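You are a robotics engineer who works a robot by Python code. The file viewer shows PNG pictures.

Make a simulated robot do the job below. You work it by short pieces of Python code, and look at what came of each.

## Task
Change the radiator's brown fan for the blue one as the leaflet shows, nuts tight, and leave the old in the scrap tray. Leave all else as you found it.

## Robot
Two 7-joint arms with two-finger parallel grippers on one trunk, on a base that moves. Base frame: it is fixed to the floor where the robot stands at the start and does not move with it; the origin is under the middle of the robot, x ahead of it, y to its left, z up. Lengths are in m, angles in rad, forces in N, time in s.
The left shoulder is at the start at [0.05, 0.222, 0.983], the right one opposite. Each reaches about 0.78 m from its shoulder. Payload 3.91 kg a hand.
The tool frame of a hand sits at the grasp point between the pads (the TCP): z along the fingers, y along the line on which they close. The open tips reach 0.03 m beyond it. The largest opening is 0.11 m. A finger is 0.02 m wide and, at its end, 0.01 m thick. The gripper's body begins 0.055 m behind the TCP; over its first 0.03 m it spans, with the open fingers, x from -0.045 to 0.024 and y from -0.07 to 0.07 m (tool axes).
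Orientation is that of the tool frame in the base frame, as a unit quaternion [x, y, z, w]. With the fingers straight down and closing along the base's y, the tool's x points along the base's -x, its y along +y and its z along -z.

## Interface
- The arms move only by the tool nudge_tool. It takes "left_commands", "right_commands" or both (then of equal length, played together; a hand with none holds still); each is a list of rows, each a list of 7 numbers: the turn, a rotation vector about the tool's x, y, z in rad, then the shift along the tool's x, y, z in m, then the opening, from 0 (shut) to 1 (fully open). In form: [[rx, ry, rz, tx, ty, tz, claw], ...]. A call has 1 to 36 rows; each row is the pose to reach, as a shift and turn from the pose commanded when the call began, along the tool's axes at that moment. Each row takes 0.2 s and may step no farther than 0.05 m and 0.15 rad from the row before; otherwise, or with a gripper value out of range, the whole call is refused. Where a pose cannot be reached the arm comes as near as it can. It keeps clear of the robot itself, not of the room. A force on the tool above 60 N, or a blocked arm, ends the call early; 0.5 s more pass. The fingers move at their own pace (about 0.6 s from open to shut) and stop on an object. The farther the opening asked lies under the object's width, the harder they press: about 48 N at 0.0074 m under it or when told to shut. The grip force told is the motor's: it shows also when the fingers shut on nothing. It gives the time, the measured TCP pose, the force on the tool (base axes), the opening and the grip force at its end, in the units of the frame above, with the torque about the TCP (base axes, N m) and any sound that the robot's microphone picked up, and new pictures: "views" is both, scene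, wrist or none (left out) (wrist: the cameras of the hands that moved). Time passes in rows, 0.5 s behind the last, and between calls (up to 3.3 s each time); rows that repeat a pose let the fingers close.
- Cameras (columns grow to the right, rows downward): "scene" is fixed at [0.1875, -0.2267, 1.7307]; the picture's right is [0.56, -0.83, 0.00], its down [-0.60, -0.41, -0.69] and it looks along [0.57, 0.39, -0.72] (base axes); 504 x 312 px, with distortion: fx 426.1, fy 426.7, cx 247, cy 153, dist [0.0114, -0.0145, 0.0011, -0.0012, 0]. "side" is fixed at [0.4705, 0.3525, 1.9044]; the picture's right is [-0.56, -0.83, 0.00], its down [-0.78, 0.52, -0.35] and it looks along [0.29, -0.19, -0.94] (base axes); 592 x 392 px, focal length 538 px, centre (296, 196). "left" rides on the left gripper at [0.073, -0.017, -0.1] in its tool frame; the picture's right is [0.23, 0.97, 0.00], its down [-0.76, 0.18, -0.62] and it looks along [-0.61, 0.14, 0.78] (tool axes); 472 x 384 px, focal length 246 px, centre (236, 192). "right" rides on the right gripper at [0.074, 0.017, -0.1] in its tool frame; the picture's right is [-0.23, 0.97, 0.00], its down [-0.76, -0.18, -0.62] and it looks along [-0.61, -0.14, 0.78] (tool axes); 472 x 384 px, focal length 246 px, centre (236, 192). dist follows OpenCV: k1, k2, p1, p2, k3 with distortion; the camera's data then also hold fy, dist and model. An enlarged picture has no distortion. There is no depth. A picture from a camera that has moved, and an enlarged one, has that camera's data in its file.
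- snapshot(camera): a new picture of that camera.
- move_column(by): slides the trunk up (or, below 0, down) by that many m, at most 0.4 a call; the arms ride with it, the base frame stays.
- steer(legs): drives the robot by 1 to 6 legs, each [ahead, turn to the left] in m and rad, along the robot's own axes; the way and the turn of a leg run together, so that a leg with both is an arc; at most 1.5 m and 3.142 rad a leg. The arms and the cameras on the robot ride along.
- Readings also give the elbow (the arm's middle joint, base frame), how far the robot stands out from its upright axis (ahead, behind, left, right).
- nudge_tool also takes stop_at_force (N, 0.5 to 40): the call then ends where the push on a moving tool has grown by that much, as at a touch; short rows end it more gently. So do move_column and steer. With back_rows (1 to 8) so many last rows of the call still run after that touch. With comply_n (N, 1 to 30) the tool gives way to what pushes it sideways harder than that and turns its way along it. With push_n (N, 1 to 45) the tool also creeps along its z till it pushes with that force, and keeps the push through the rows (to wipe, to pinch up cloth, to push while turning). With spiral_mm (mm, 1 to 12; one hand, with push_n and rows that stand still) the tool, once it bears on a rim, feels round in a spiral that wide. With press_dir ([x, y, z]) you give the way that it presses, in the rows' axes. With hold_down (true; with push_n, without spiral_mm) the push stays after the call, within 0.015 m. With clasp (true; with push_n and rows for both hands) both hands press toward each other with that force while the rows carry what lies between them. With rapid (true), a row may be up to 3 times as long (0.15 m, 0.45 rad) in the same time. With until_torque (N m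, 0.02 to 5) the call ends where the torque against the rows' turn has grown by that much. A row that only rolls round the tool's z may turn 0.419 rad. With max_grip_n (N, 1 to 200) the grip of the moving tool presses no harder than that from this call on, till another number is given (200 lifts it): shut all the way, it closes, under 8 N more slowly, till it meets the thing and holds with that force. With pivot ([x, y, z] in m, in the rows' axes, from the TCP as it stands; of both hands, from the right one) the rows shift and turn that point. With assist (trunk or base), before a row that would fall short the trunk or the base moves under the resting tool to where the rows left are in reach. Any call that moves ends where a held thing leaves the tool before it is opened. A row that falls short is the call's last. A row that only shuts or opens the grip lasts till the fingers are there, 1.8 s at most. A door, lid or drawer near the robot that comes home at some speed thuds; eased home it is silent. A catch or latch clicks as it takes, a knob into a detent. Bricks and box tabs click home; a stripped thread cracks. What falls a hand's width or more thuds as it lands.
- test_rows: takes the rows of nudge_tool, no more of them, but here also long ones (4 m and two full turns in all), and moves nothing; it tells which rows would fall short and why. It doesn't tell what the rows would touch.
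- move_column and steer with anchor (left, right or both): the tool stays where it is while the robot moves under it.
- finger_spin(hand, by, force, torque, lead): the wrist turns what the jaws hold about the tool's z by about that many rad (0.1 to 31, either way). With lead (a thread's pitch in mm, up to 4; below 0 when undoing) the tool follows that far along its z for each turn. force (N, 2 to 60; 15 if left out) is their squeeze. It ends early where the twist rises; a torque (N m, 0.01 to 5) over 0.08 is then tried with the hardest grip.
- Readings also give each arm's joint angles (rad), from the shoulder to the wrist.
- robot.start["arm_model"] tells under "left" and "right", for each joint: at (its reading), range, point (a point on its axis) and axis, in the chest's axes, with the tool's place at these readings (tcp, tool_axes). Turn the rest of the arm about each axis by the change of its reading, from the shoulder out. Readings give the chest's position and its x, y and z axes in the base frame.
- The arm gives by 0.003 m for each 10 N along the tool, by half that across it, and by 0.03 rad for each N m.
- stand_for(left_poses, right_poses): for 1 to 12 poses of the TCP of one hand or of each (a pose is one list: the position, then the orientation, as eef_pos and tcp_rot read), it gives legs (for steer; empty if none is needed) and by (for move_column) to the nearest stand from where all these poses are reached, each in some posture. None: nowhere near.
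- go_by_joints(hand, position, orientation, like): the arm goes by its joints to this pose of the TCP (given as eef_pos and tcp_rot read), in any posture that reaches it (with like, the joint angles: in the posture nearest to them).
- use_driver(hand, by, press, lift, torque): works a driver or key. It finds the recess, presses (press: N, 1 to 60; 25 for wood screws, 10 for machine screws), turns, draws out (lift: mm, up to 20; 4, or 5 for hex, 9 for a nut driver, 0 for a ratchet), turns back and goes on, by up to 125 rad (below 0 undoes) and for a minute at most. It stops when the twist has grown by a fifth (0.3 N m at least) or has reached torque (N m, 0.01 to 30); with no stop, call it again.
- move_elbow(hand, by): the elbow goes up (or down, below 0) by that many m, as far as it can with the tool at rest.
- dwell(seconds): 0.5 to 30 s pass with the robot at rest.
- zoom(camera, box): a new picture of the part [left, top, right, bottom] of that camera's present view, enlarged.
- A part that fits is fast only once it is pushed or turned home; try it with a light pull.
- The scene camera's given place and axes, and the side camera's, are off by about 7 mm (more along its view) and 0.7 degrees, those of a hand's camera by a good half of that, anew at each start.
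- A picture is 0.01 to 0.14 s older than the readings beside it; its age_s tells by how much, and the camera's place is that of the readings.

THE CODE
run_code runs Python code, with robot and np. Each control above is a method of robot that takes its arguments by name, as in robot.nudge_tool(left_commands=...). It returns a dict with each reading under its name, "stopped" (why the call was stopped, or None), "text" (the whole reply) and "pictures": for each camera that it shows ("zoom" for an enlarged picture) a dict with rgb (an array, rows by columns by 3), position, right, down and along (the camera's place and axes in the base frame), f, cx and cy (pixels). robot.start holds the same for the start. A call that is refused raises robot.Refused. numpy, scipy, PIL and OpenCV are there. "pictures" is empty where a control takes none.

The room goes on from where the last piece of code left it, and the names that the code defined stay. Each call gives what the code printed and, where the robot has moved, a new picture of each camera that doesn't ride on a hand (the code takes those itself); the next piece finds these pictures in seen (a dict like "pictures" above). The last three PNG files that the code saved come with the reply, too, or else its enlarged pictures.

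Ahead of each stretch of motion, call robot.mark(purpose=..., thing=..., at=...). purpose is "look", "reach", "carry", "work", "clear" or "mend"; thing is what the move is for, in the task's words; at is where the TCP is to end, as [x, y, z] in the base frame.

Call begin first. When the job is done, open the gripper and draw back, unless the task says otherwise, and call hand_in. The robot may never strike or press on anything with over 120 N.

Request:
begin()

```text
The code runs in /workdir/runs/start0.
t: 0.0
left_eef_pos: [0.5015, 0.1894, 1.0864]
left_tcp_rot: [0.0, 1.0, 0.001, 0.002]
left_force: [-0.3, 0.8, 0.7]
left_moment: [0.03, -0.04, -0.01]
left_gripper_width: 0.1099
left_gripper_force: 0.0
left_joint angles: [2.194, 0.401, -1.677, 0.951, -1.168, 2.011, -2.532]
left_elbow: [0.2786, 0.3175, 1.1467]
right_eef_pos: [0.3094, -0.1444, 1.0984]
right_tcp_rot: [0.0, 1.0, 0.0, 0.0]
right_force: [-0.7, 1.1, 0.1]
right_moment: [0.01, -0.01, -0.01]
right_gripper_width: 0.11
right_gripper_force: 0.1
right_joint angles: [2.318, 0.653, -1.412, 1.738, -0.817, 2.011, -1.827]
right_elbow: [0.2269, -0.3867, 1.155]
trunk travel left (down, up): [-0.225, 0.257]
robot x, y, heading: [0.0024, 0.0008, -0.002]
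stands out: [0.549, 0.293, 0.385, 0.452]
chest position: [-0.0004, -0.0001, 0.983]
chest axes: [[1.0, 0.0, 0.0], [0.0, 1.0, 0.0], [0.0, 0.0, 1.0]]
at 0 s; pictures: scene, side
```

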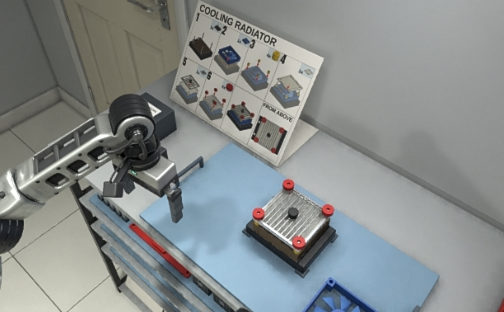

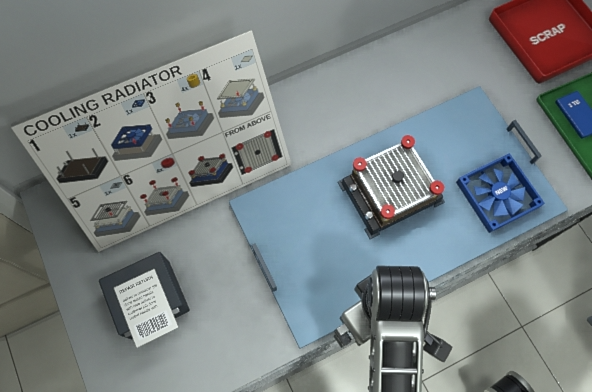

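```python
from PIL import Image
import cv2, json
def save(p, name):
    Image.fromarray(np.asarray(p['rgb']).astype(np.uint8)).save(name)
def Z(cam, box, name=None):
    r = robot.zoom(camera=cam, box=box)
    p = r['pictures']['zoom']
    if name: save(p, name)
    return p
p1=Z('side',[10,25,295,255],'a.png')
p2=Z('scene',[165,0,330,170],'b.png')
p3=Z('side',[325,120,465,250],'c.png')
print(p1['rgb'].shape, {k:v for k,v in p1.items() if k!='rgb'})
print(robot.start.keys())
print(robot.start['arm_model'])
```

```text
(392, 592, 3) {'position': array([0.4705, 0.3525, 1.9044]), 'right': array([-0.5575, -0.8302,  0.    ]), 'down': array([-0.7784,  0.5228, -0.3475]), 'along': array([ 0.2885, -0.1937, -0.9377]), 'f': 917.8, 'cx': 504.5, 'cy': 291.4, 'age_s': 0.072}
dict_keys(['stopped', 'text', 't', 'left_eef_pos', 'left_tcp_rot', 'left_force', 'left_moment', 'left_gripper_width', 'left_gripper_force', 'left_joint angles', 'left_elbow', 'right_eef_pos', 'right_tcp_rot', 'right_force', 'right_moment', 'right_gripper_width', 'right_gripper_force', 'right_joint angles', 'right_elbow', 'trunk travel left (down, up)', 'robot x, y, heading', 'stands out', 'chest position', 'chest axes', 'pictures', 'arm_model'])
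{'left': {'at': [2.19475, 0.40212, -1.67744, 0.95173, -1.1685, 2.00992, -2.53247], 'range': [[-1.15192, 2.96706], [-0.40143, 2.56563], [-2.56563, 2.56563], [0.03491, 2.51327], [-2.86234, 2.86234], [-2.00713, 2.00713], [-3.00197, 3.00197]], 'point': [[0.05, 0.1578, 0.0], [0.05, 0.2222, 0.0], [0.1167, 0.2572, 0.048], [0.2798, 0.3204, 0.1628], [0.3559, 0.2897, 0.2093], [0.5011, 0.1882, 0.2928], [0.5012, 0.1883, 0.2378]], 'axis': [[0.0, -1.0, 0.0], [-0.5842, 0.0, 0.8116], [-0.7469, -0.3914, -0.5376], [0.5471, 0.098, -0.8313], [-0.7413, 0.518, -0.4268], [0.572, 0.8202, 0.0021], [-0.0026, -0.0007, 1.0]], 'slides': [False, False, False, False, False, False, False], 'tcp': [0.5016, 0.1883, 0.1028], 'tool_axes': [[-1.0, -0.0001, -0.0026], [-0.0001, 1.0, 0.0007], [0.0026, 0.0007, -1.0]]}, 'right': {'at': [2.31692, 0.6524, -1.41232, 1.73905, -0.81664, 2.00992, -1.82806], 'range': [[-1.15192, 2.96706], [-0.40143, 2.56563], [-2.56563, 2.56563], [0.03491, 2.51327], [-2.86234, 2.86234], [-2.00713, 2.00713], [-3.00197, 3.00197]], 'point': [[0.05, -0.1578, 0.0], [0.05, -0.2222, 0.0], [0.1021, -0.2764, 0.0482], [0.2303, -0.3872, 0.171], [0.2642, -0.3159, 0.2226], [0.3093, -0.1445, 0.3058], [0.3093, -0.1445, 0.2508]], 'axis': [[0.0, -1.0, 0.0], [0.6788, 0.0, -0.7343], [0.5835, -0.6071, 0.5394], [-0.7407, -0.1254, 0.6601], [0.2306, 0.8753, 0.4251], [-0.9671, 0.2546, 0.0004], [-0.0005, 0.0, -1.0]], 'slides': [False, False, False, False, False, False, False], 'tcp': [0.3093, -0.1445, 0.1158], 'tool_axes': [[-1.0, 0.0001, 0.0005], [0.0001, 1.0, 0.0], [-0.0005, 0.0, -1.0]]}}
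at 0 s; pictures: a.png, b.png, c.png
```

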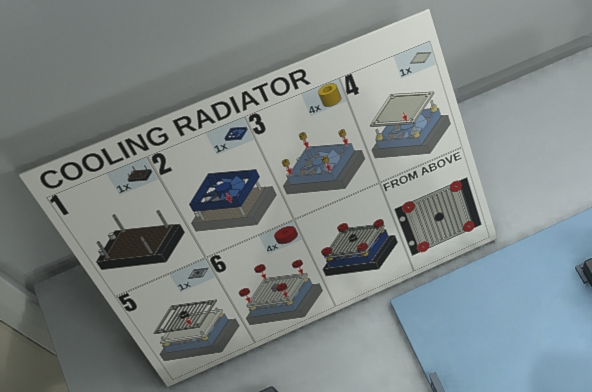

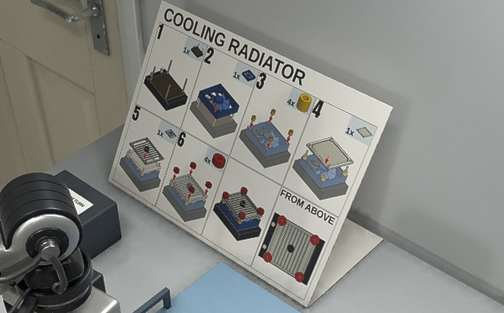

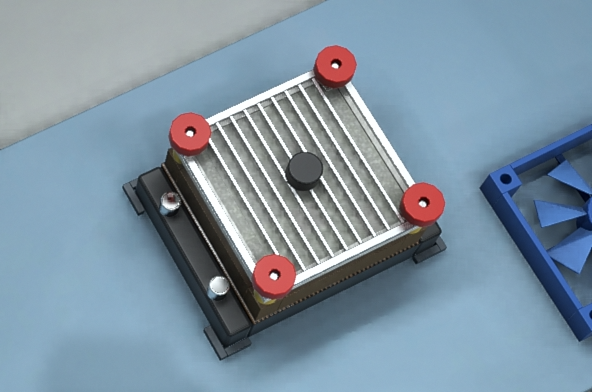

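```python
def mosaic(ims, cols, name):
    h=max(i.shape[0] for i in ims); w=max(i.shape[1] for i in ims)
    rows=(len(ims)+cols-1)//cols
    M=np.zeros((rows*h,cols*w,3),np.uint8)
    for k,i in enumerate(ims):
        M[(k//cols)*h:(k//cols)*h+i.shape[0],(k%cols)*w:(k%cols)*w+i.shape[1]]=i
    Image.fromarray(M).save(name)
ims=[Z('side',b)['rgb'] for b in ([25,115,125,190],[90,90,185,170],[140,65,235,150],[195,45,285,130])]
mosaic(ims,2,'a.png')
ims=[Z('side',b)['rgb'] for b in ([65,175,160,250],[115,150,210,225],[165,135,260,205],[210,112,300,185])]
mosaic(ims,2,'b.png')
ims=[Z('scene',b)['rgb'] for b in ([180,10,265,75],[225,35,320,110],[165,60,255,130],[220,90,310,160])]
mosaic(ims,2,'c.png')
```

```text
at 0 s; pictures: a.png, b.png, c.png
```

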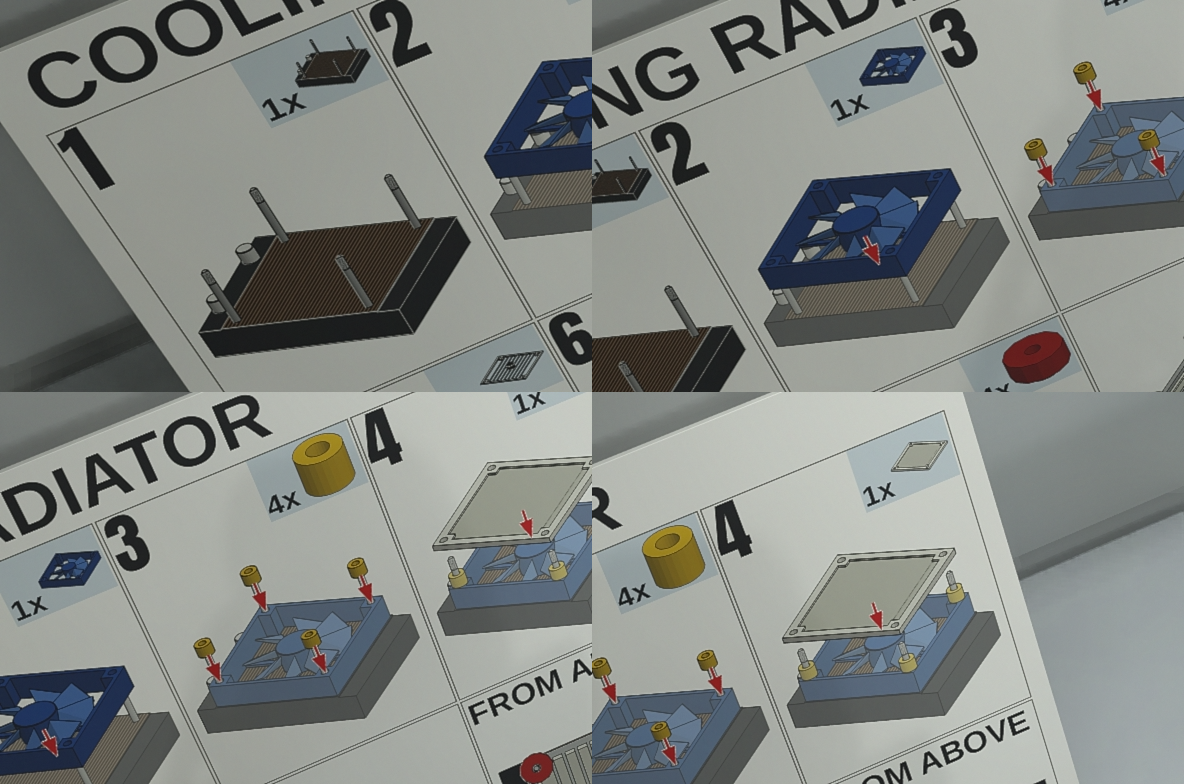

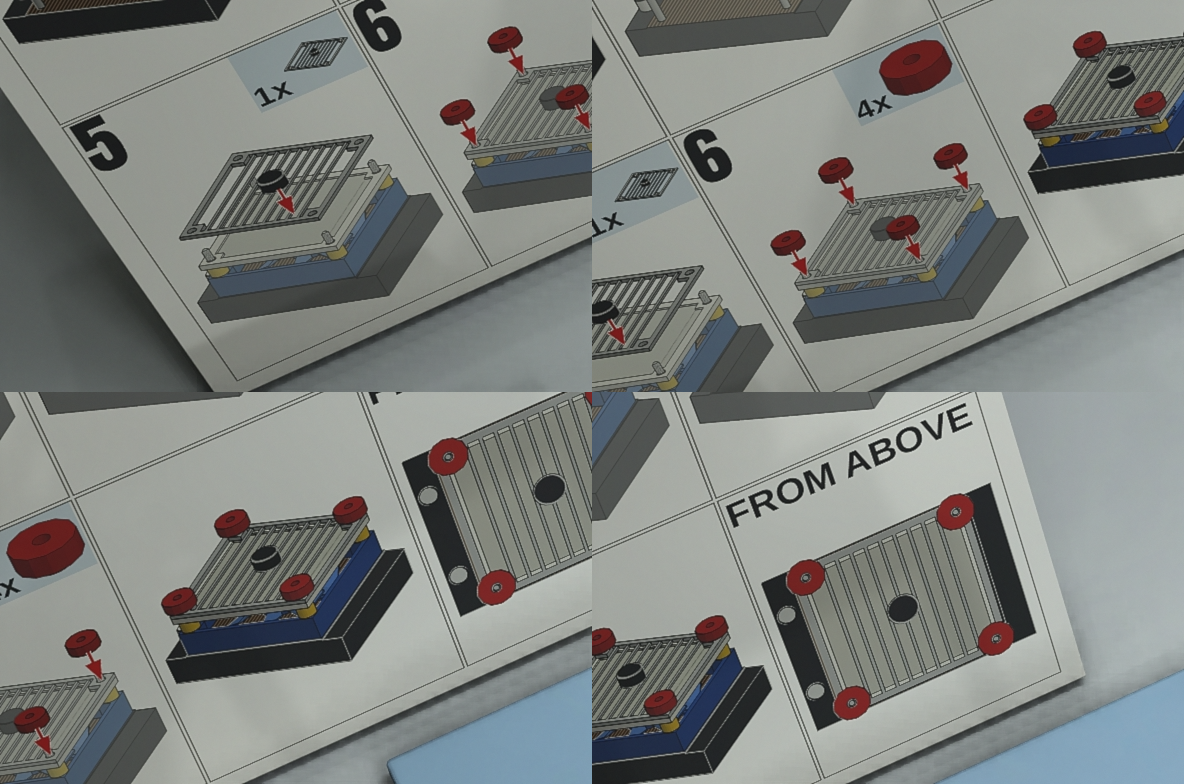

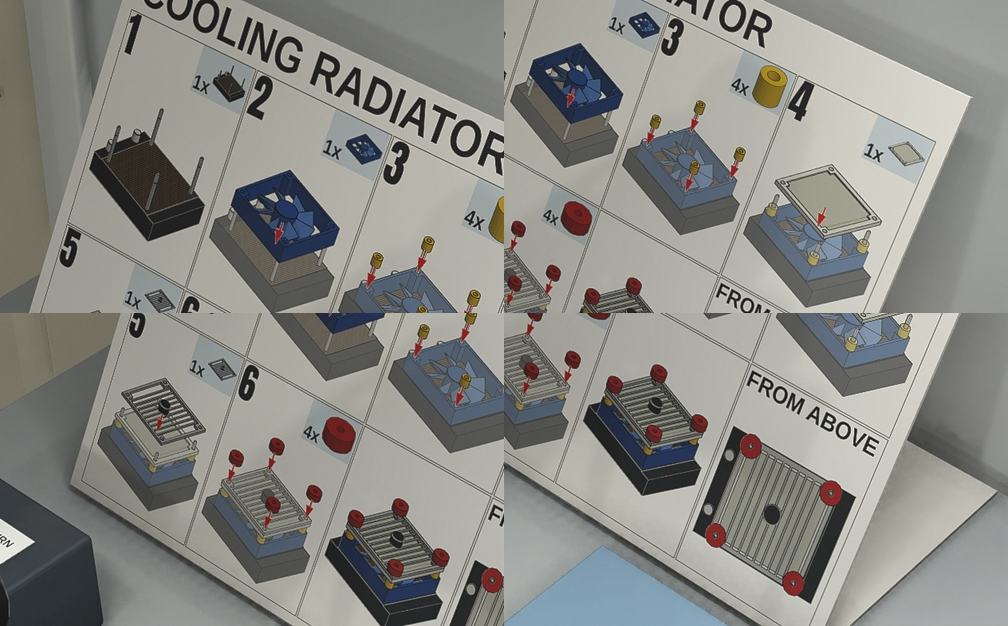

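```python
pa=Z('scene',[235,165,345,285]); pb=Z('scene',[290,255,400,312]); pc=Z('side',[445,140,555,245]); pd=Z('side',[470,0,592,180])
mosaic([pa['rgb'],pb['rgb'],pc['rgb'],pd['rgb']],2,'a.png')
L=robot.snapshot(camera='left')['pictures']['left']; R=robot.snapshot(camera='right')['pictures']['right']
mosaic([L['rgb'],R['rgb']],2,'b.png')
print({k:v for k,v in L.items() if k!='rgb'});print({k:v for k,v in R.items() if k!='rgb'})
print({k:v for k,v in robot.start['pictures']['scene'].items() if k!='rgb'})
print({k:v for k,v in robot.start['pictures']['side'].items() if k!='rgb'})
pe=Z('scene',[245,185,340,280],'c.png')
```

```text
{'position': array([0.4281, 0.1713, 1.1849]), 'right': array([-2.265e-01,  9.740e-01, -3.000e-04]), 'down': array([0.7597, 0.177 , 0.6257]), 'along': array([ 0.6095,  0.1415, -0.7801]), 'f': 245.7, 'cx': 236.0, 'cy': 192.0, 'age_s': 0.023}
{'position': array([ 0.234 , -0.1273,  1.1998]), 'right': array([2.274e-01, 9.738e-01, 2.000e-04]), 'down': array([ 0.7623, -0.1782,  0.6223]), 'along': array([ 0.606 , -0.1414, -0.7827]), 'f': 245.7, 'cx': 236.0, 'cy': 192.0, 'age_s': 0.026}
{'position': array([ 0.1875, -0.2267,  1.7307]), 'right': array([ 0.5591, -0.8291,  0.    ]), 'down': array([-0.6005, -0.405 , -0.6895]), 'along': array([ 0.5716,  0.3855, -0.7243]), 'f': 426.1, 'cx': 247.0, 'cy': 153.0, 'fy': 426.7, 'dist': array([ 0.0114, -0.0145,  0.0011, -0.0012,  0.    ]), 'model': 'radial', 'age_s': 0.097}
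{'position': array([0.4705, 0.3525, 1.9044]), 'right': array([-0.5575, -0.8302,  0.    ]), 'down': array([-0.7784,  0.5228, -0.3475]), 'along': array([ 0.2885, -0.1937, -0.9377]), 'f': 538.5, 'cx': 296.0, 'cy': 196.0, 'age_s': 0.072}
at 0 s; pictures: a.png, b.png, c.png
```

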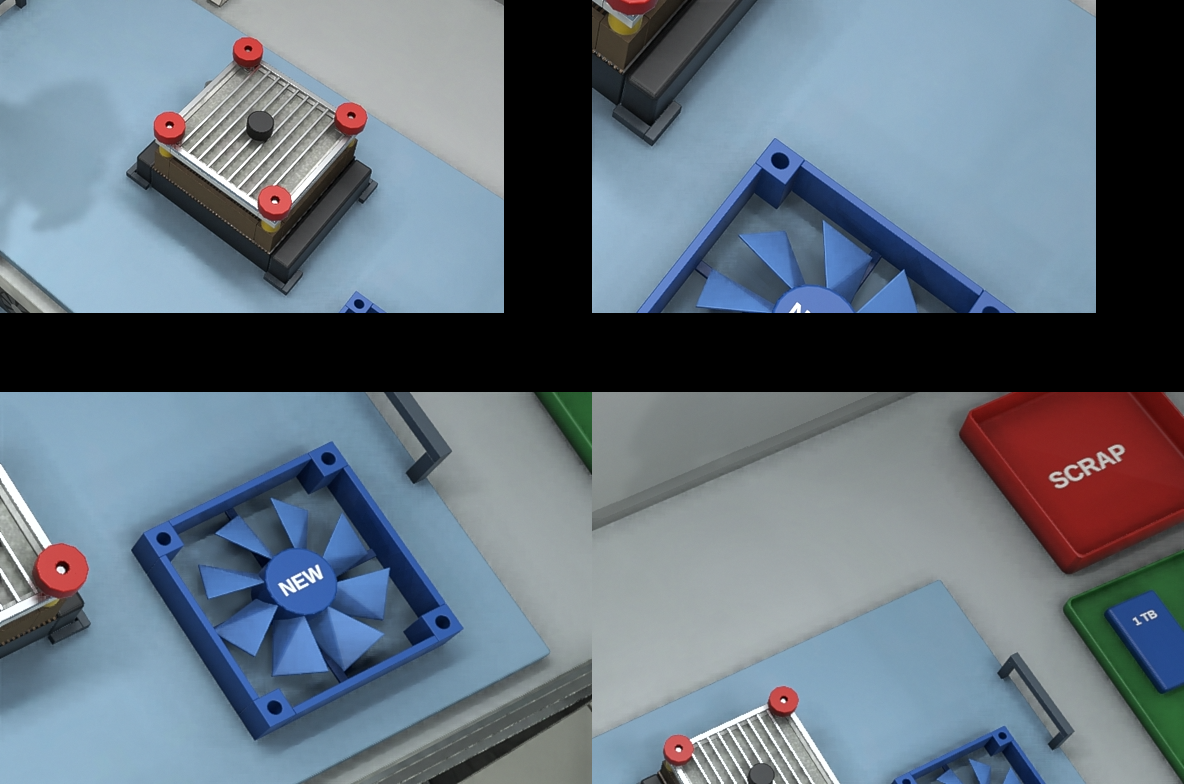

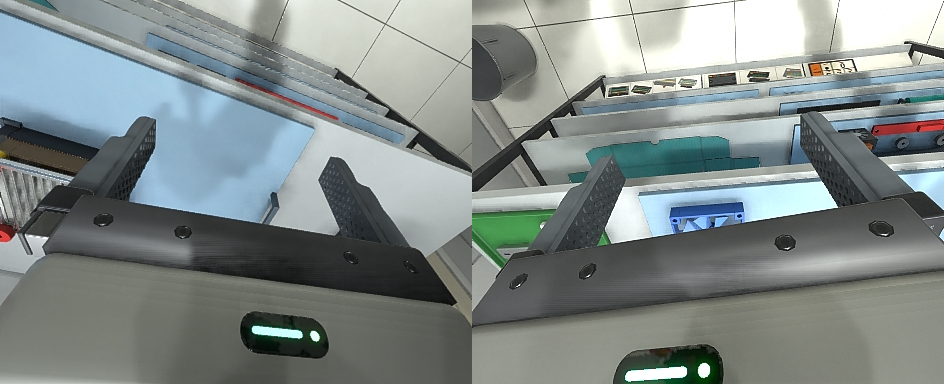

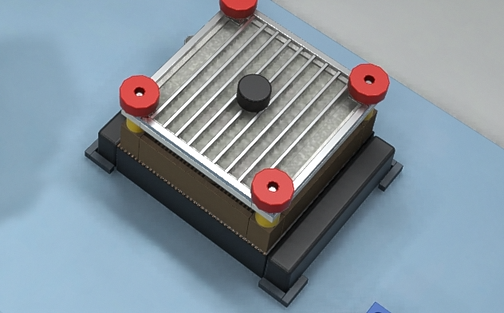

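```python
from scipy.spatial.transform import Rotation as Rot
from scipy import ndimage as ndi
from scipy.optimize import least_squares
def ray(p,u,v):
    x=(u-p['cx'])/p['f']; y=(v-p['cy'])/p.get('fy',p['f'])
    if 'dist' in p and p['dist'] is not None:
        K=np.array([[p['f'],0,p['cx']],[0,p.get('fy',p['f']),p['cy']],[0,0,1.]])
        x,y=cv2.undistortPoints(np.array([[[u,v]]],float),K,np.array(p['dist']))[0,0]
    d=np.array(p['right'])*x+np.array(p['down'])*y+np.array(p['along'])
    return np.array(p['position'],float), d/np.linalg.norm(d)
def proj(p,X):
    d=np.array(X,float)-p['position']
    z=d@p['along']
    return np.array([p['cx']+p['f']*(d@p['right'])/z, p['cy']+p.get('fy',p['f'])*(d@p['down'])/z])
def onz(p,u,v,z):
    o,d=ray(p,u,v); return o+d*(z-o[2])/d[2]
def tri(rays):
    A=np.zeros((3,3));b=np.zeros(3)
    for o,d in rays:
        M=np.eye(3)-np.outer(d,d);A+=M;b+=M@o
    X=np.linalg.solve(A,b)
    return X,[np.linalg.norm(np.cross(X-o,d)) for o,d in rays]
np.set_printoptions(precision=4,suppress=True,linewidth=150)
S=Z('scene',[240,170,345,270]); D=Z('side',[330,125,455,245])
def big(p,name,k=2):
    im=cv2.resize(np.asarray(p['rgb']),None,fx=k,fy=k,interpolation=cv2.INTER_CUBIC)
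    Image.fromarray(im).save(name)
big(S,'a.png');big(D,'b.png')
def redblobs(p):
    a=p['rgb'].astype(int)
    m=(a[...,0]>a[...,1]+60)&(a[...,0]>a[...,2]+60)
    l,n=ndi.label(m)
    out=[]
    for i in range(1,n+1):
        mm=l==i
        if mm.sum()>100:
            f=ndi.binary_fill_holes(mm); h=f&~mm
            ys,xs=np.nonzero(f); 
            hc=ndi.center_of_mass(h)[::-1] if h.any() else None
            out.append((xs.mean(),ys.mean(),xs.max()-xs.min()+1,ys.max()-ys.min()+1,hc))
    return out
for p in (S,D):
    print(p['f'],p['cx'],p['cy'])
    for b in redblobs(p):print(b)
```

```text
1335.5 109.2 -53.2
(np.float64(238.72602739726028), np.float64(43.897260273972606), np.int64(35), np.int64(32), (np.float64(238.93939393939394), np.float64(42.42424242424242)))
(np.float64(362.3509749303621), np.float64(124.84029712163417), np.int64(38), np.int64(38), (np.float64(362.7837837837838), np.float64(122.54054054054055)))
(np.float64(144.48124428179324), np.float64(136.2369624885636), np.int64(38), np.int64(37), (np.float64(144.54761904761904), np.float64(134.04761904761904)))
(np.float64(270.7421630094044), np.float64(225.95219435736678), np.int64(40), np.int64(41), (np.float64(271.15686274509807), np.float64(223.7843137254902)))
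1759.1 -19.2 231.9
(np.float64(347.0596904937362), np.float64(53.07885040530582), np.int64(43), np.int64(41), (np.float64(347.19718309859155), np.float64(52.83098591549296)))
(np.float64(189.44863731656184), np.float64(126.5883997204752), np.int64(45), np.int64(42), (np.float64(189.4047619047619), np.float64(126.32142857142857)))
(np.float64(441.81698485845953), np.float64(202.8933508887426), np.int64(46), np.int64(43), (np.float64(442.2073170731707), np.float64(202.5609756097561)))
(np.float64(280.6666666666667), np.float64(281.3401613904407), np.int64(46), np.int64(46), (np.float64(280.65168539325845), np.float64(280.92134831460675)))
at 0 s; pictures: a.png, b.png
```

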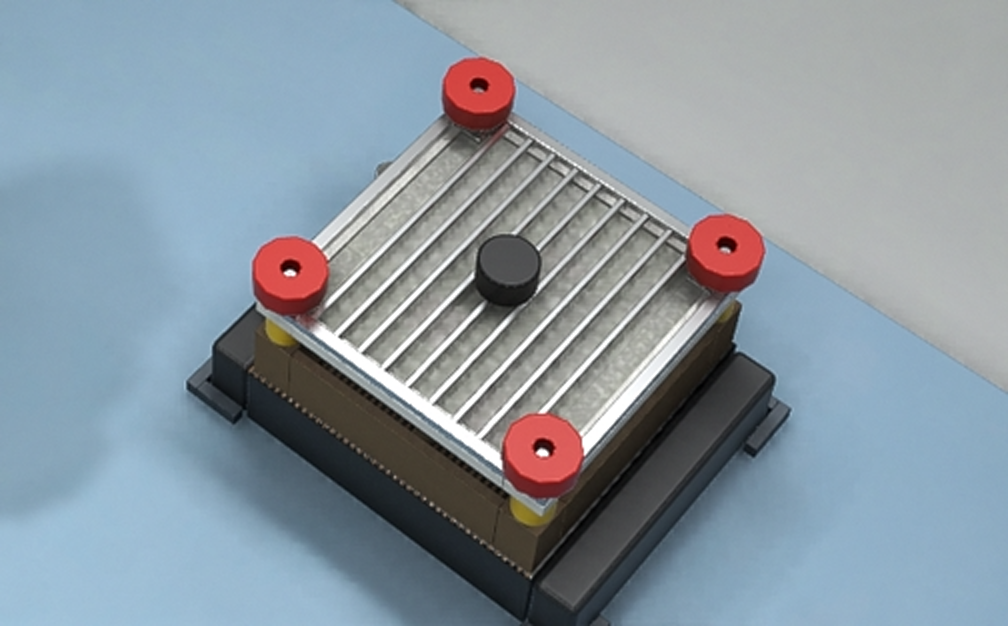

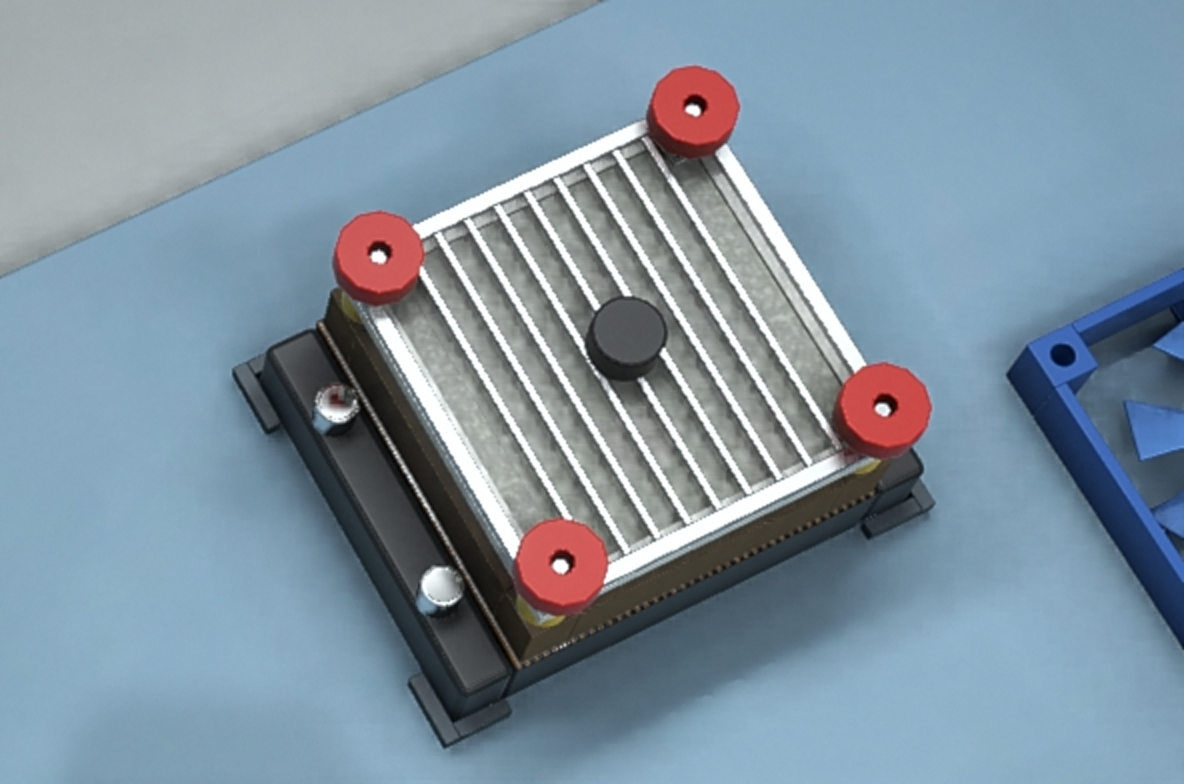

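```python
pairs={'FL':((239.3,42.4),(189.4,125.9)),'FR':((363,122.3),(347.4,52.5)),'NL':((144.8,133.6),(280.9,280.7)),'NR':((271.3,223.5),(442.4,202.3)),
 'knob':((254,131.5),(314.5,166)),
 'footNL':((94,192.5),(223.5,372)),
 }
T={}
for k,(a,b) in pairs.items():
    X,e=tri([ray(S,*a),ray(D,*b)]);T[k]=X;print(k,X,np.array(e))
for a,b in (('FL','FR'),('FR','NR'),('NR','NL'),('NL','FL')):
    d=T[a]-T[b];print(a,b,np.linalg.norm(d),np.degrees(np.arctan2(d[1],d[0])))
S0=robot.start['pictures']['scene'];D0=robot.start['pictures']['side']
for n,a,b in (('matFL',(232,143),(230,202)),('matNL',(139.5,215),(300,347)),('matFR',(439.5,276),(484,87))):
    print(n,tri([ray(S0,*a),ray(D0,*b)]))
print(tri([ray(pb,780-592,160),ray(pc,164,539-392)]))
print(tri([ray(pb,990-592,311),ray(pc,328,459-392)]))
```

```text
FL [0.7363 0.0334 1.0016] [0.0007 0.0007]
FR [ 0.7238 -0.0695  0.9995] [0.001 0.001]
NL [0.6345 0.0463 1.0004] [0.0001 0.0001]
NR [ 0.622  -0.0567  0.9981] [0.0006 0.0006]
knob [ 0.679  -0.0119  0.9964] [0.0005 0.0005]
footNL [0.6232 0.0798 0.916 ] [0.0005 0.0005]
FL FR 0.1036508834250679 83.11722987049788
FR NR 0.10261725884667083 -7.17349256675134
NR NL 0.10375979914227564 -96.91682218898357
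NL FL 0.10255497044980888 172.76665793123493
matFL (array([0.837 , 0.2615, 0.9164]), [np.float64(0.0012706850905020632), np.float64(0.001270685090501942)])
matNL (array([0.5311, 0.3029, 0.9137]), [np.float64(0.003011534227062192), np.float64(0.003011534227062285)])
matFR (array([ 0.7575, -0.3179,  0.9203]), [np.float64(0.002056345036605548), np.float64(0.0020563450366054524)])
(array([ 0.6158, -0.1403,  0.9333]), [np.float64(0.0009212709286022597), np.float64(0.0009212709286021036)])
(array([ 0.6029, -0.2422,  0.9337]), [np.float64(0.0014638335664032285), np.float64(0.001463833566403237)])
at 0 s; pictures: none, as the robot has not moved
```

```python
a=Z('left',[0,110,110,260]); b=Z('scene',[262,215,346,267]); c=Z('side',[340,170,439,236]); d=Z('right',[180,185,290,245])
mosaic([a['rgb'],b['rgb'],c['rgb'],d['rgb']],2,'a.png')
big(b,'b.png',2)
big(D0,'c.png',2)
for n,uv in dict(edge1=(150,385),edge2=(340,340),edge3=(590,212),scrapA=(490,15),scrapB=(539,81),scrapC=(592,58),scraptext=(547,35),green=(538,96),backedge=(300,100),leaf1=(100,250),leaf2=(288,168)).items():
    print(n,onz(D0,*uv,0.905))
```

```text
edge1 [0.6275 0.5552 0.905 ]
edge2 [0.5042 0.2345 0.905 ]
edge3 [ 0.4294 -0.3131  0.905 ]
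scrapA [ 0.8957 -0.4614  0.905 ]
scrapB [ 0.7056 -0.4345  0.905 ]
scrapC [ 0.6843 -0.5708  0.905 ]
scraptext [ 0.7838 -0.5308  0.905 ]
green [ 0.6794 -0.4073  0.905 ]
backedge [0.9534 0.0181 0.905 ]
leaf1 [0.8953 0.5178 0.905 ]
leaf2 [0.837  0.1259 0.905 ]
at 0 s; pictures: a.png, b.png, c.png
```

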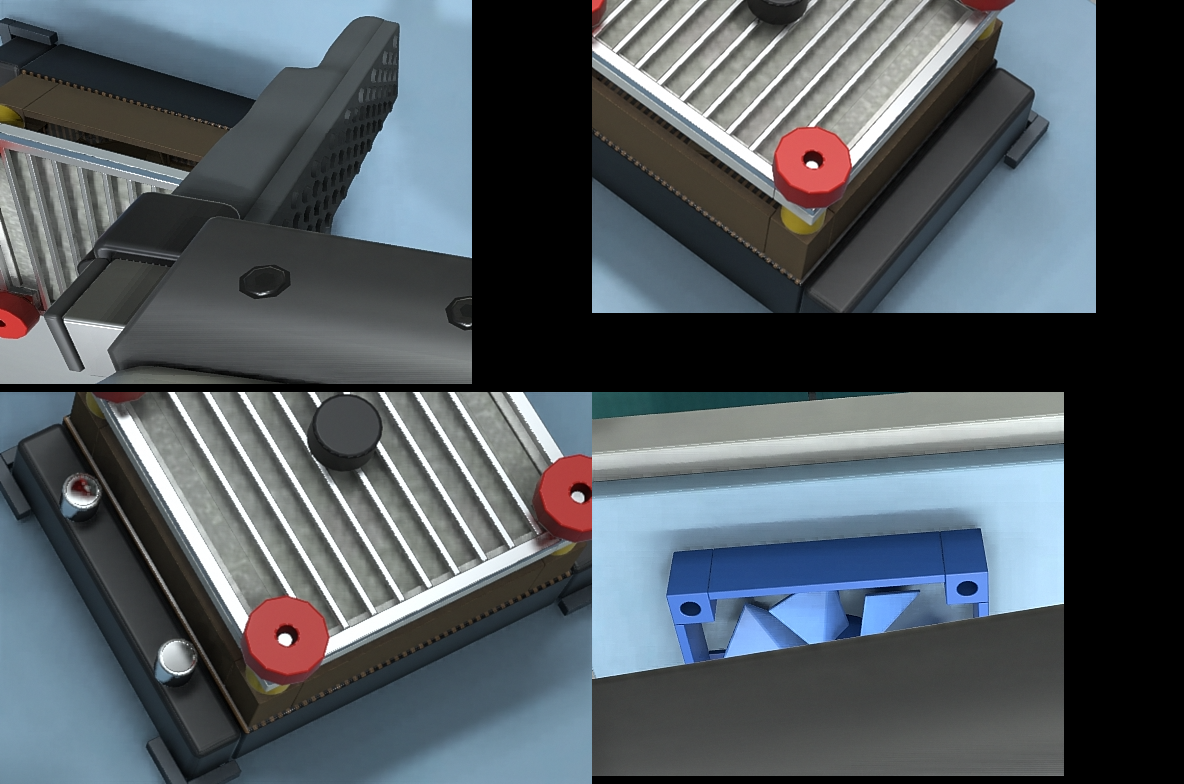

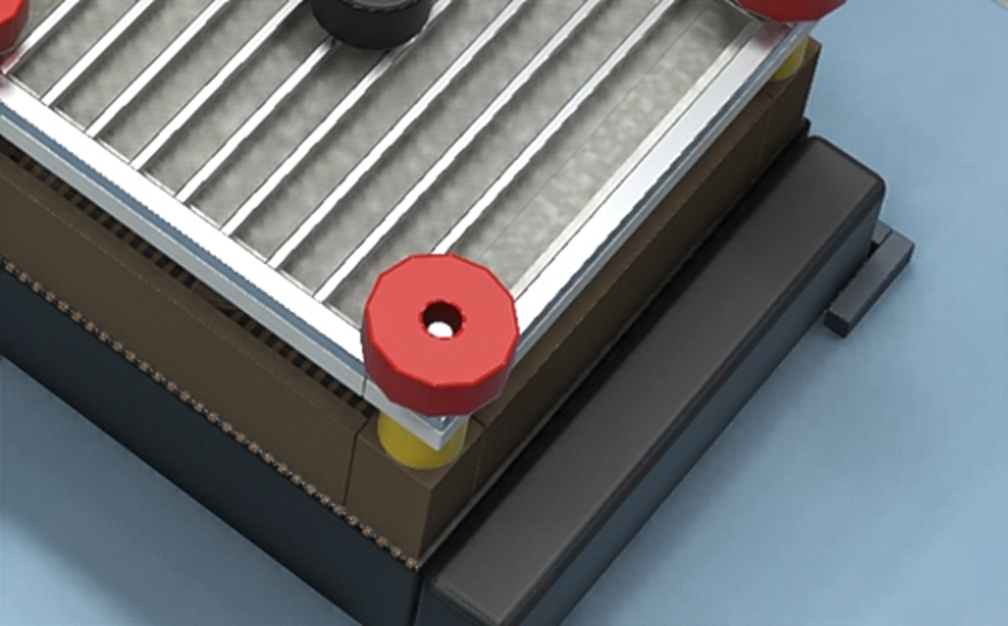

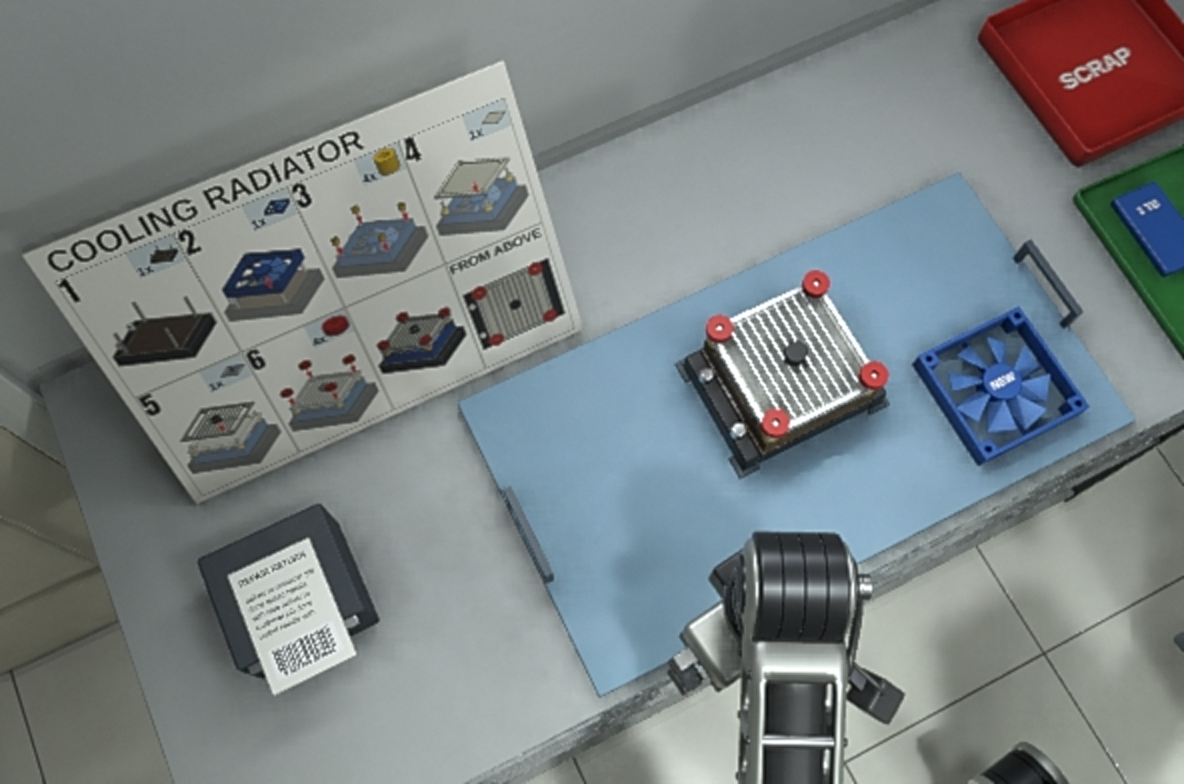

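```python
a=Z('side',[400,265,592,392]); big(a,'a.png',2)
for z in (0.05,0.15,0.3): print(z,onz(D0,512,372,z),onz(D0,490,388,z),onz(D0,532,388,z))
def qdown(yaw):
    return (Rot.from_euler('z',yaw)*Rot.from_quat([0,1,0,0])).as_quat()
def pose(p,yaw): return list(p)+list(qdown(yaw))
y0=np.radians(-7)
ps=[pose([0.736,0.033,1.0],y0),pose([0.736,0.033,1.06],y0),pose([0.62,-0.057,1.0],y0),pose([0.555,-0.185,0.94],y0),pose([0.72,-0.2,0.93],y0)]
print(robot.stand_for(right_poses=ps)['text'])
print(robot.stand_for(right_poses=ps+[pose([0.73,-0.52,0.95],y0)])['text'])
print(robot.stand_for(right_poses=ps+[pose([0.73,-0.52,0.95],y0)],left_poses=[pose([0.68,0.05,1.0],y0),pose([0.68,0.2,0.94],y0)])['text'])
```

```text
0.05 [ 0.1362 -0.2752  0.05  ] [ 0.1388 -0.1827  0.05  ] [ 0.0629 -0.2958  0.05  ]
0.15 [ 0.1542 -0.2413  0.15  ] [ 0.1567 -0.1538  0.15  ] [ 0.0848 -0.2608  0.15  ]
0.3 [ 0.1813 -0.1906  0.3   ] [ 0.1835 -0.1105  0.3   ] [ 0.1178 -0.2084  0.3   ]
legs: [[0.0, 0.785], [0.2121, 0.0], [0.0, -0.262]]
by: 0.1
legs: [[0.15, 0.0], [0.0, 0.524]]
by: 0.2
legs: None
by: None
at 0 s; pictures: scene, side, a.png
```

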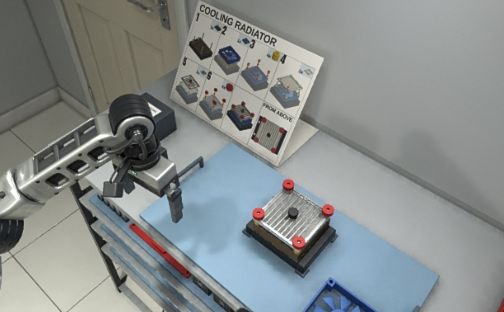

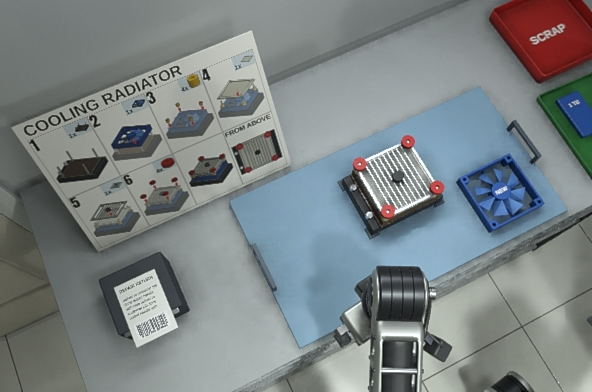

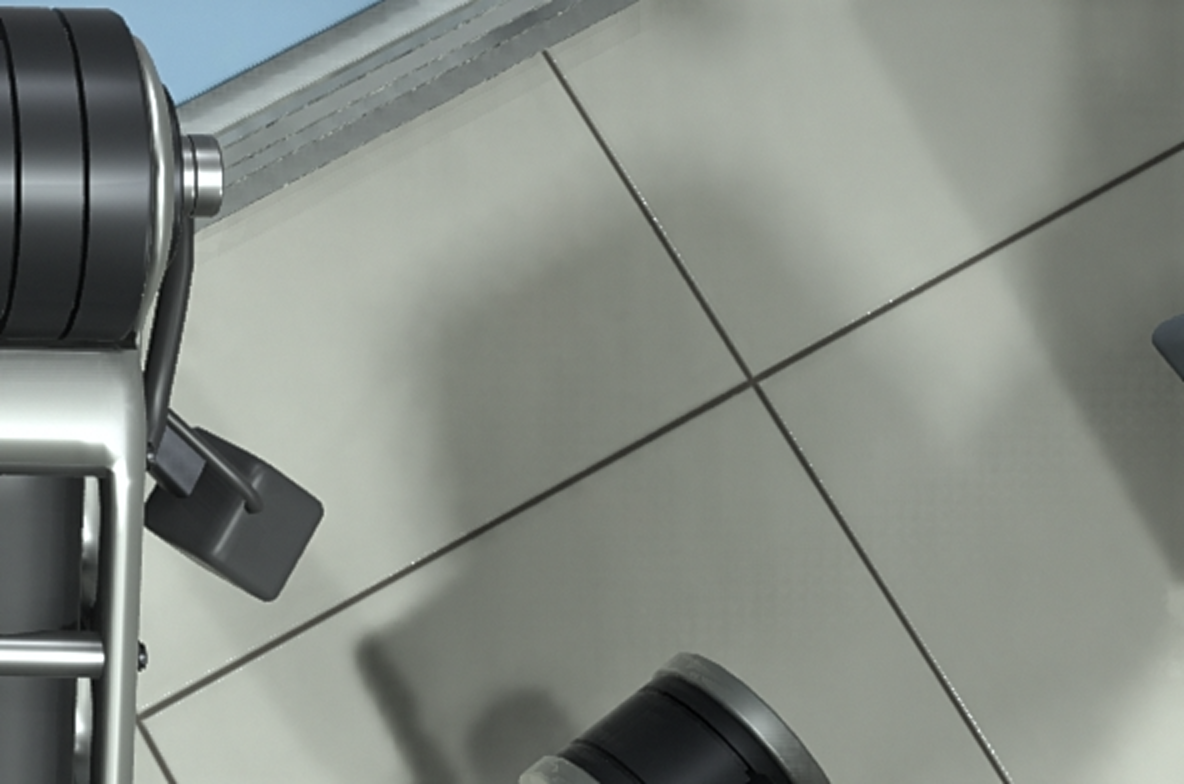

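```python
robot.mark(purpose='reach',thing='nuts of the radiator',at=[0.54,-0.144,1.28])
r=robot.move_column(by=0.18,anchor='left'); print(r['text'])
r=robot.steer(legs=[[0.23,0.0]],anchor='left'); print(r['text'])
last=r
R1=robot.snapshot(camera='right')['pictures']['right']; big(R1,'a.png',2)
```

```text
t: 3.4
left_eef_pos: [0.5014, 0.1893, 1.0859]
left_tcp_rot: [0.0, 1.0, 0.001, 0.002]
left_force: [0.2, -0.9, 0.1]
left_moment: [0.0, -0.01, 0.01]
left_gripper_width: 0.1099
left_gripper_force: 0.0
left_joint angles: [1.939, 0.625, -1.763, 1.443, -1.283, 1.635, -2.342]
left_elbow: [0.2873, 0.3813, 1.2547]
right_eef_pos: [0.3081, -0.144, 1.278]
right_tcp_rot: [0.0, 1.0, 0.0, 0.0]
right_force: [0.1, -0.1, 0.1]
right_moment: [0.0, 0.0, -0.02]
right_gripper_width: 0.11
right_gripper_force: 0.0
right_joint angles: [2.316, 0.654, -1.414, 1.744, -0.819, 2.007, -1.827]
right_elbow: [0.2278, -0.3885, 1.3326]
trunk travel left (down, up): [-0.405, 0.077]
robot x, y, heading: [0.0024, 0.0008, -0.002]
stands out: [0.549, 0.293, 0.449, 0.452]
chest position: [0.0004, 0.0009, 1.1629]
chest axes: [[1.0, 0.0, 0.0], [0.0, 1.0, 0.0], [0.0, 0.0, 1.0]]
t: 10.8
left_eef_pos: [0.5015, 0.1894, 1.0862]
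left_tcp_rot: [0.0, 1.0, 0.001, 0.002]
left_force: [-0.3, 0.6, -0.8]
left_moment: [-0.01, -0.04, 0.01]
left_gripper_width: 0.1099
left_gripper_force: 0.0
left_joint angles: [2.094, 0.981, -1.698, 2.272, -1.154, 1.621, -1.859]
left_elbow: [0.4011, 0.4595, 1.2545]
right_eef_pos: [0.5024, -0.1443, 1.2794]
right_tcp_rot: [0.0, 1.0, 0.0, 0.0]
right_force: [-0.1, 0.2, 0.7]
right_moment: [0.01, 0.0, -0.03]
right_gripper_width: 0.11
right_gripper_force: 0.0
right_joint angles: [2.316, 0.654, -1.414, 1.744, -0.817, 2.007, -1.827]
right_elbow: [0.4224, -0.3874, 1.3358]
trunk travel left (down, up): [-0.406, 0.076]
robot x, y, heading: [0.1939, -0.0021, -0.005]
stands out: [0.354, 0.293, 0.519, 0.452]
chest position: [0.1927, -0.0, 1.1652]
chest axes: [[1.0, 0.0, 0.0], [0.0, 1.0, 0.0], [0.0, 0.0, 1.0]]
stops so far: 1
stopped in leg 1: the robot was blocked (the scanner: something stands in the base's way); the commanded pose is now the measured one
at 11 s; pictures: scene, side, a.png
```

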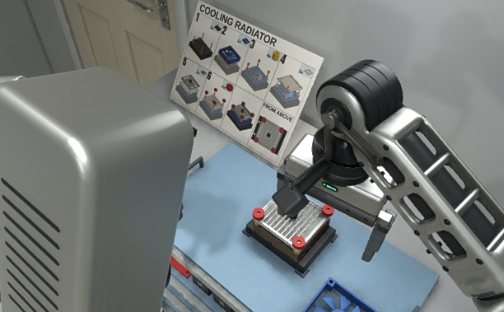

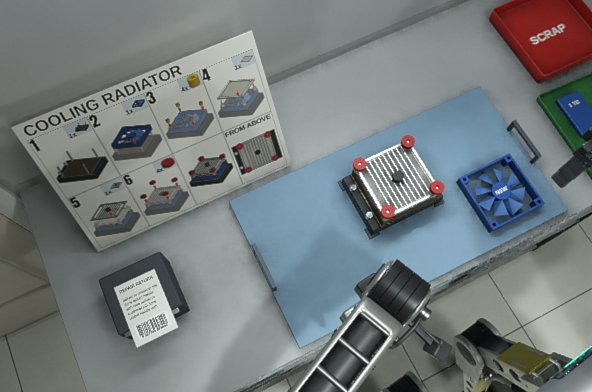

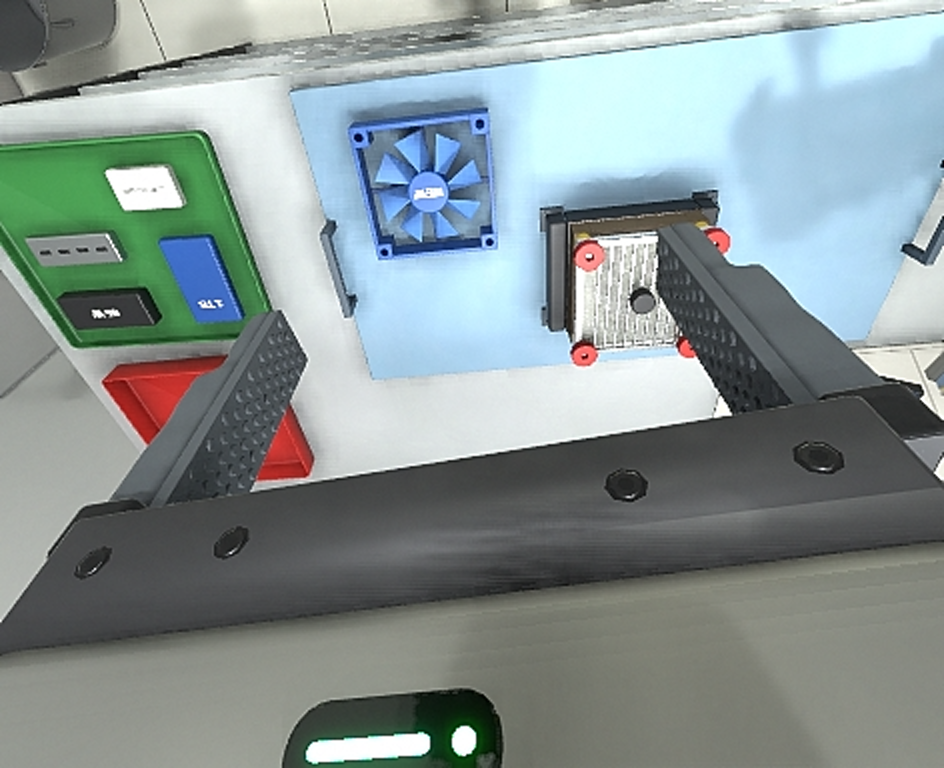

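```python
def getpose(r,h): return np.array(r[h+'_eef_pos'],float), Rot.from_quat(r[h+'_tcp_rot'])
V={}  # stored views
def keep(name,p,h=None):
    q=dict(p); q['hand']=h
    if h: q['pose']=getpose(last,h)
    V[name]=q; return q
a=keep('r1_rad',Z('right',[262,85,372,190]),'right'); b=keep('r1_fan',Z('right',[165,48,265,135]),'right')
c=keep('r1_fL',Z('right',[60,145,170,255]),'right'); d=keep('r1_fR',Z('right',[315,105,435,215]),'right')
big(a,'a.png',2);big(b,'b.png',2)
mosaic([cv2.resize(x['rgb'],None,fx=2,fy=2,interpolation=cv2.INTER_CUBIC) for x in (c,d)],2,'c.png')
print(last['right_eef_pos'],last['right_tcp_rot'],{k:v for k,v in a.items() if k!='rgb'})
def rowto(cur,p,R,claw):
    p0,R0=cur
    return list((R0.inv()*R).as_rotvec())+list(R0.inv().apply(np.array(p)-p0))+[claw]
def Rd(yawdeg): return Rot.from_euler('z',np.radians(yawdeg))*Rot.from_quat([0,1,0,0])
cur=getpose(last,'right')
for p,y in (([0.736,0.033,1.02],-7),([0.736,0.033,1.08],-7),([0.736,0.033,0.99],-7),([0.73,-0.52,0.96],-7),([0.70,-0.50,1.0],-7),([0.55,-0.185,0.94],-7),([0.55,0.05,0.935],-7)):
    print(p,robot.test_rows(right_commands=[rowto(cur,p,Rd(y),1)])['text'])
```

```text
[0.5024, -0.1443, 1.2794] [0.0, 1.0, 0.0, 0.0] {'position': array([ 0.4276, -0.1279,  1.3803]), 'right': array([0.229 , 0.9734, 0.0007]), 'down': array([ 0.7612, -0.1795,  0.6233]), 'along': array([ 0.6068, -0.1422, -0.782 ]), 'f': 898.7, 'cx': -60.2, 'cy': 391.3, 'age_s': 0.03, 'hand': 'right', 'pose': (array([ 0.5024, -0.1443,  1.2794]), Rotation.from_matrix(array([[-1.,  0.,  0.],
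                            [ 0.,  1.,  0.],
                            [ 0.,  0., -1.]])))}
[0.736, 0.033, 1.02] every row is in reach
[0.736, 0.033, 1.08] every row is in reach
[0.736, 0.033, 0.99] every row is in reach
[0.73, -0.52, 0.96] right hand would fall short: row 1 (row 1: joint 7 at its end (1 is at the shoulder); short by 0.059 m and 0.017 rad; another posture of the arm reaches the last pose; with assist the robot looks for a place from which the rows are in reach)
[0.7, -0.5, 1.0] right hand would fall short: row 1 (row 1: joint 7 at its end (1 is at the shoulder); short by 0.017 m and 0.0 rad; another posture of the arm reaches the last pose; with assist the robot looks for a place from which the rows are in reach)
[0.55, -0.185, 0.94] every row is in reach
[0.55, 0.05, 0.935] every row is in reach
at 11 s; pictures: scene, side, a.png, b.png, c.png
```

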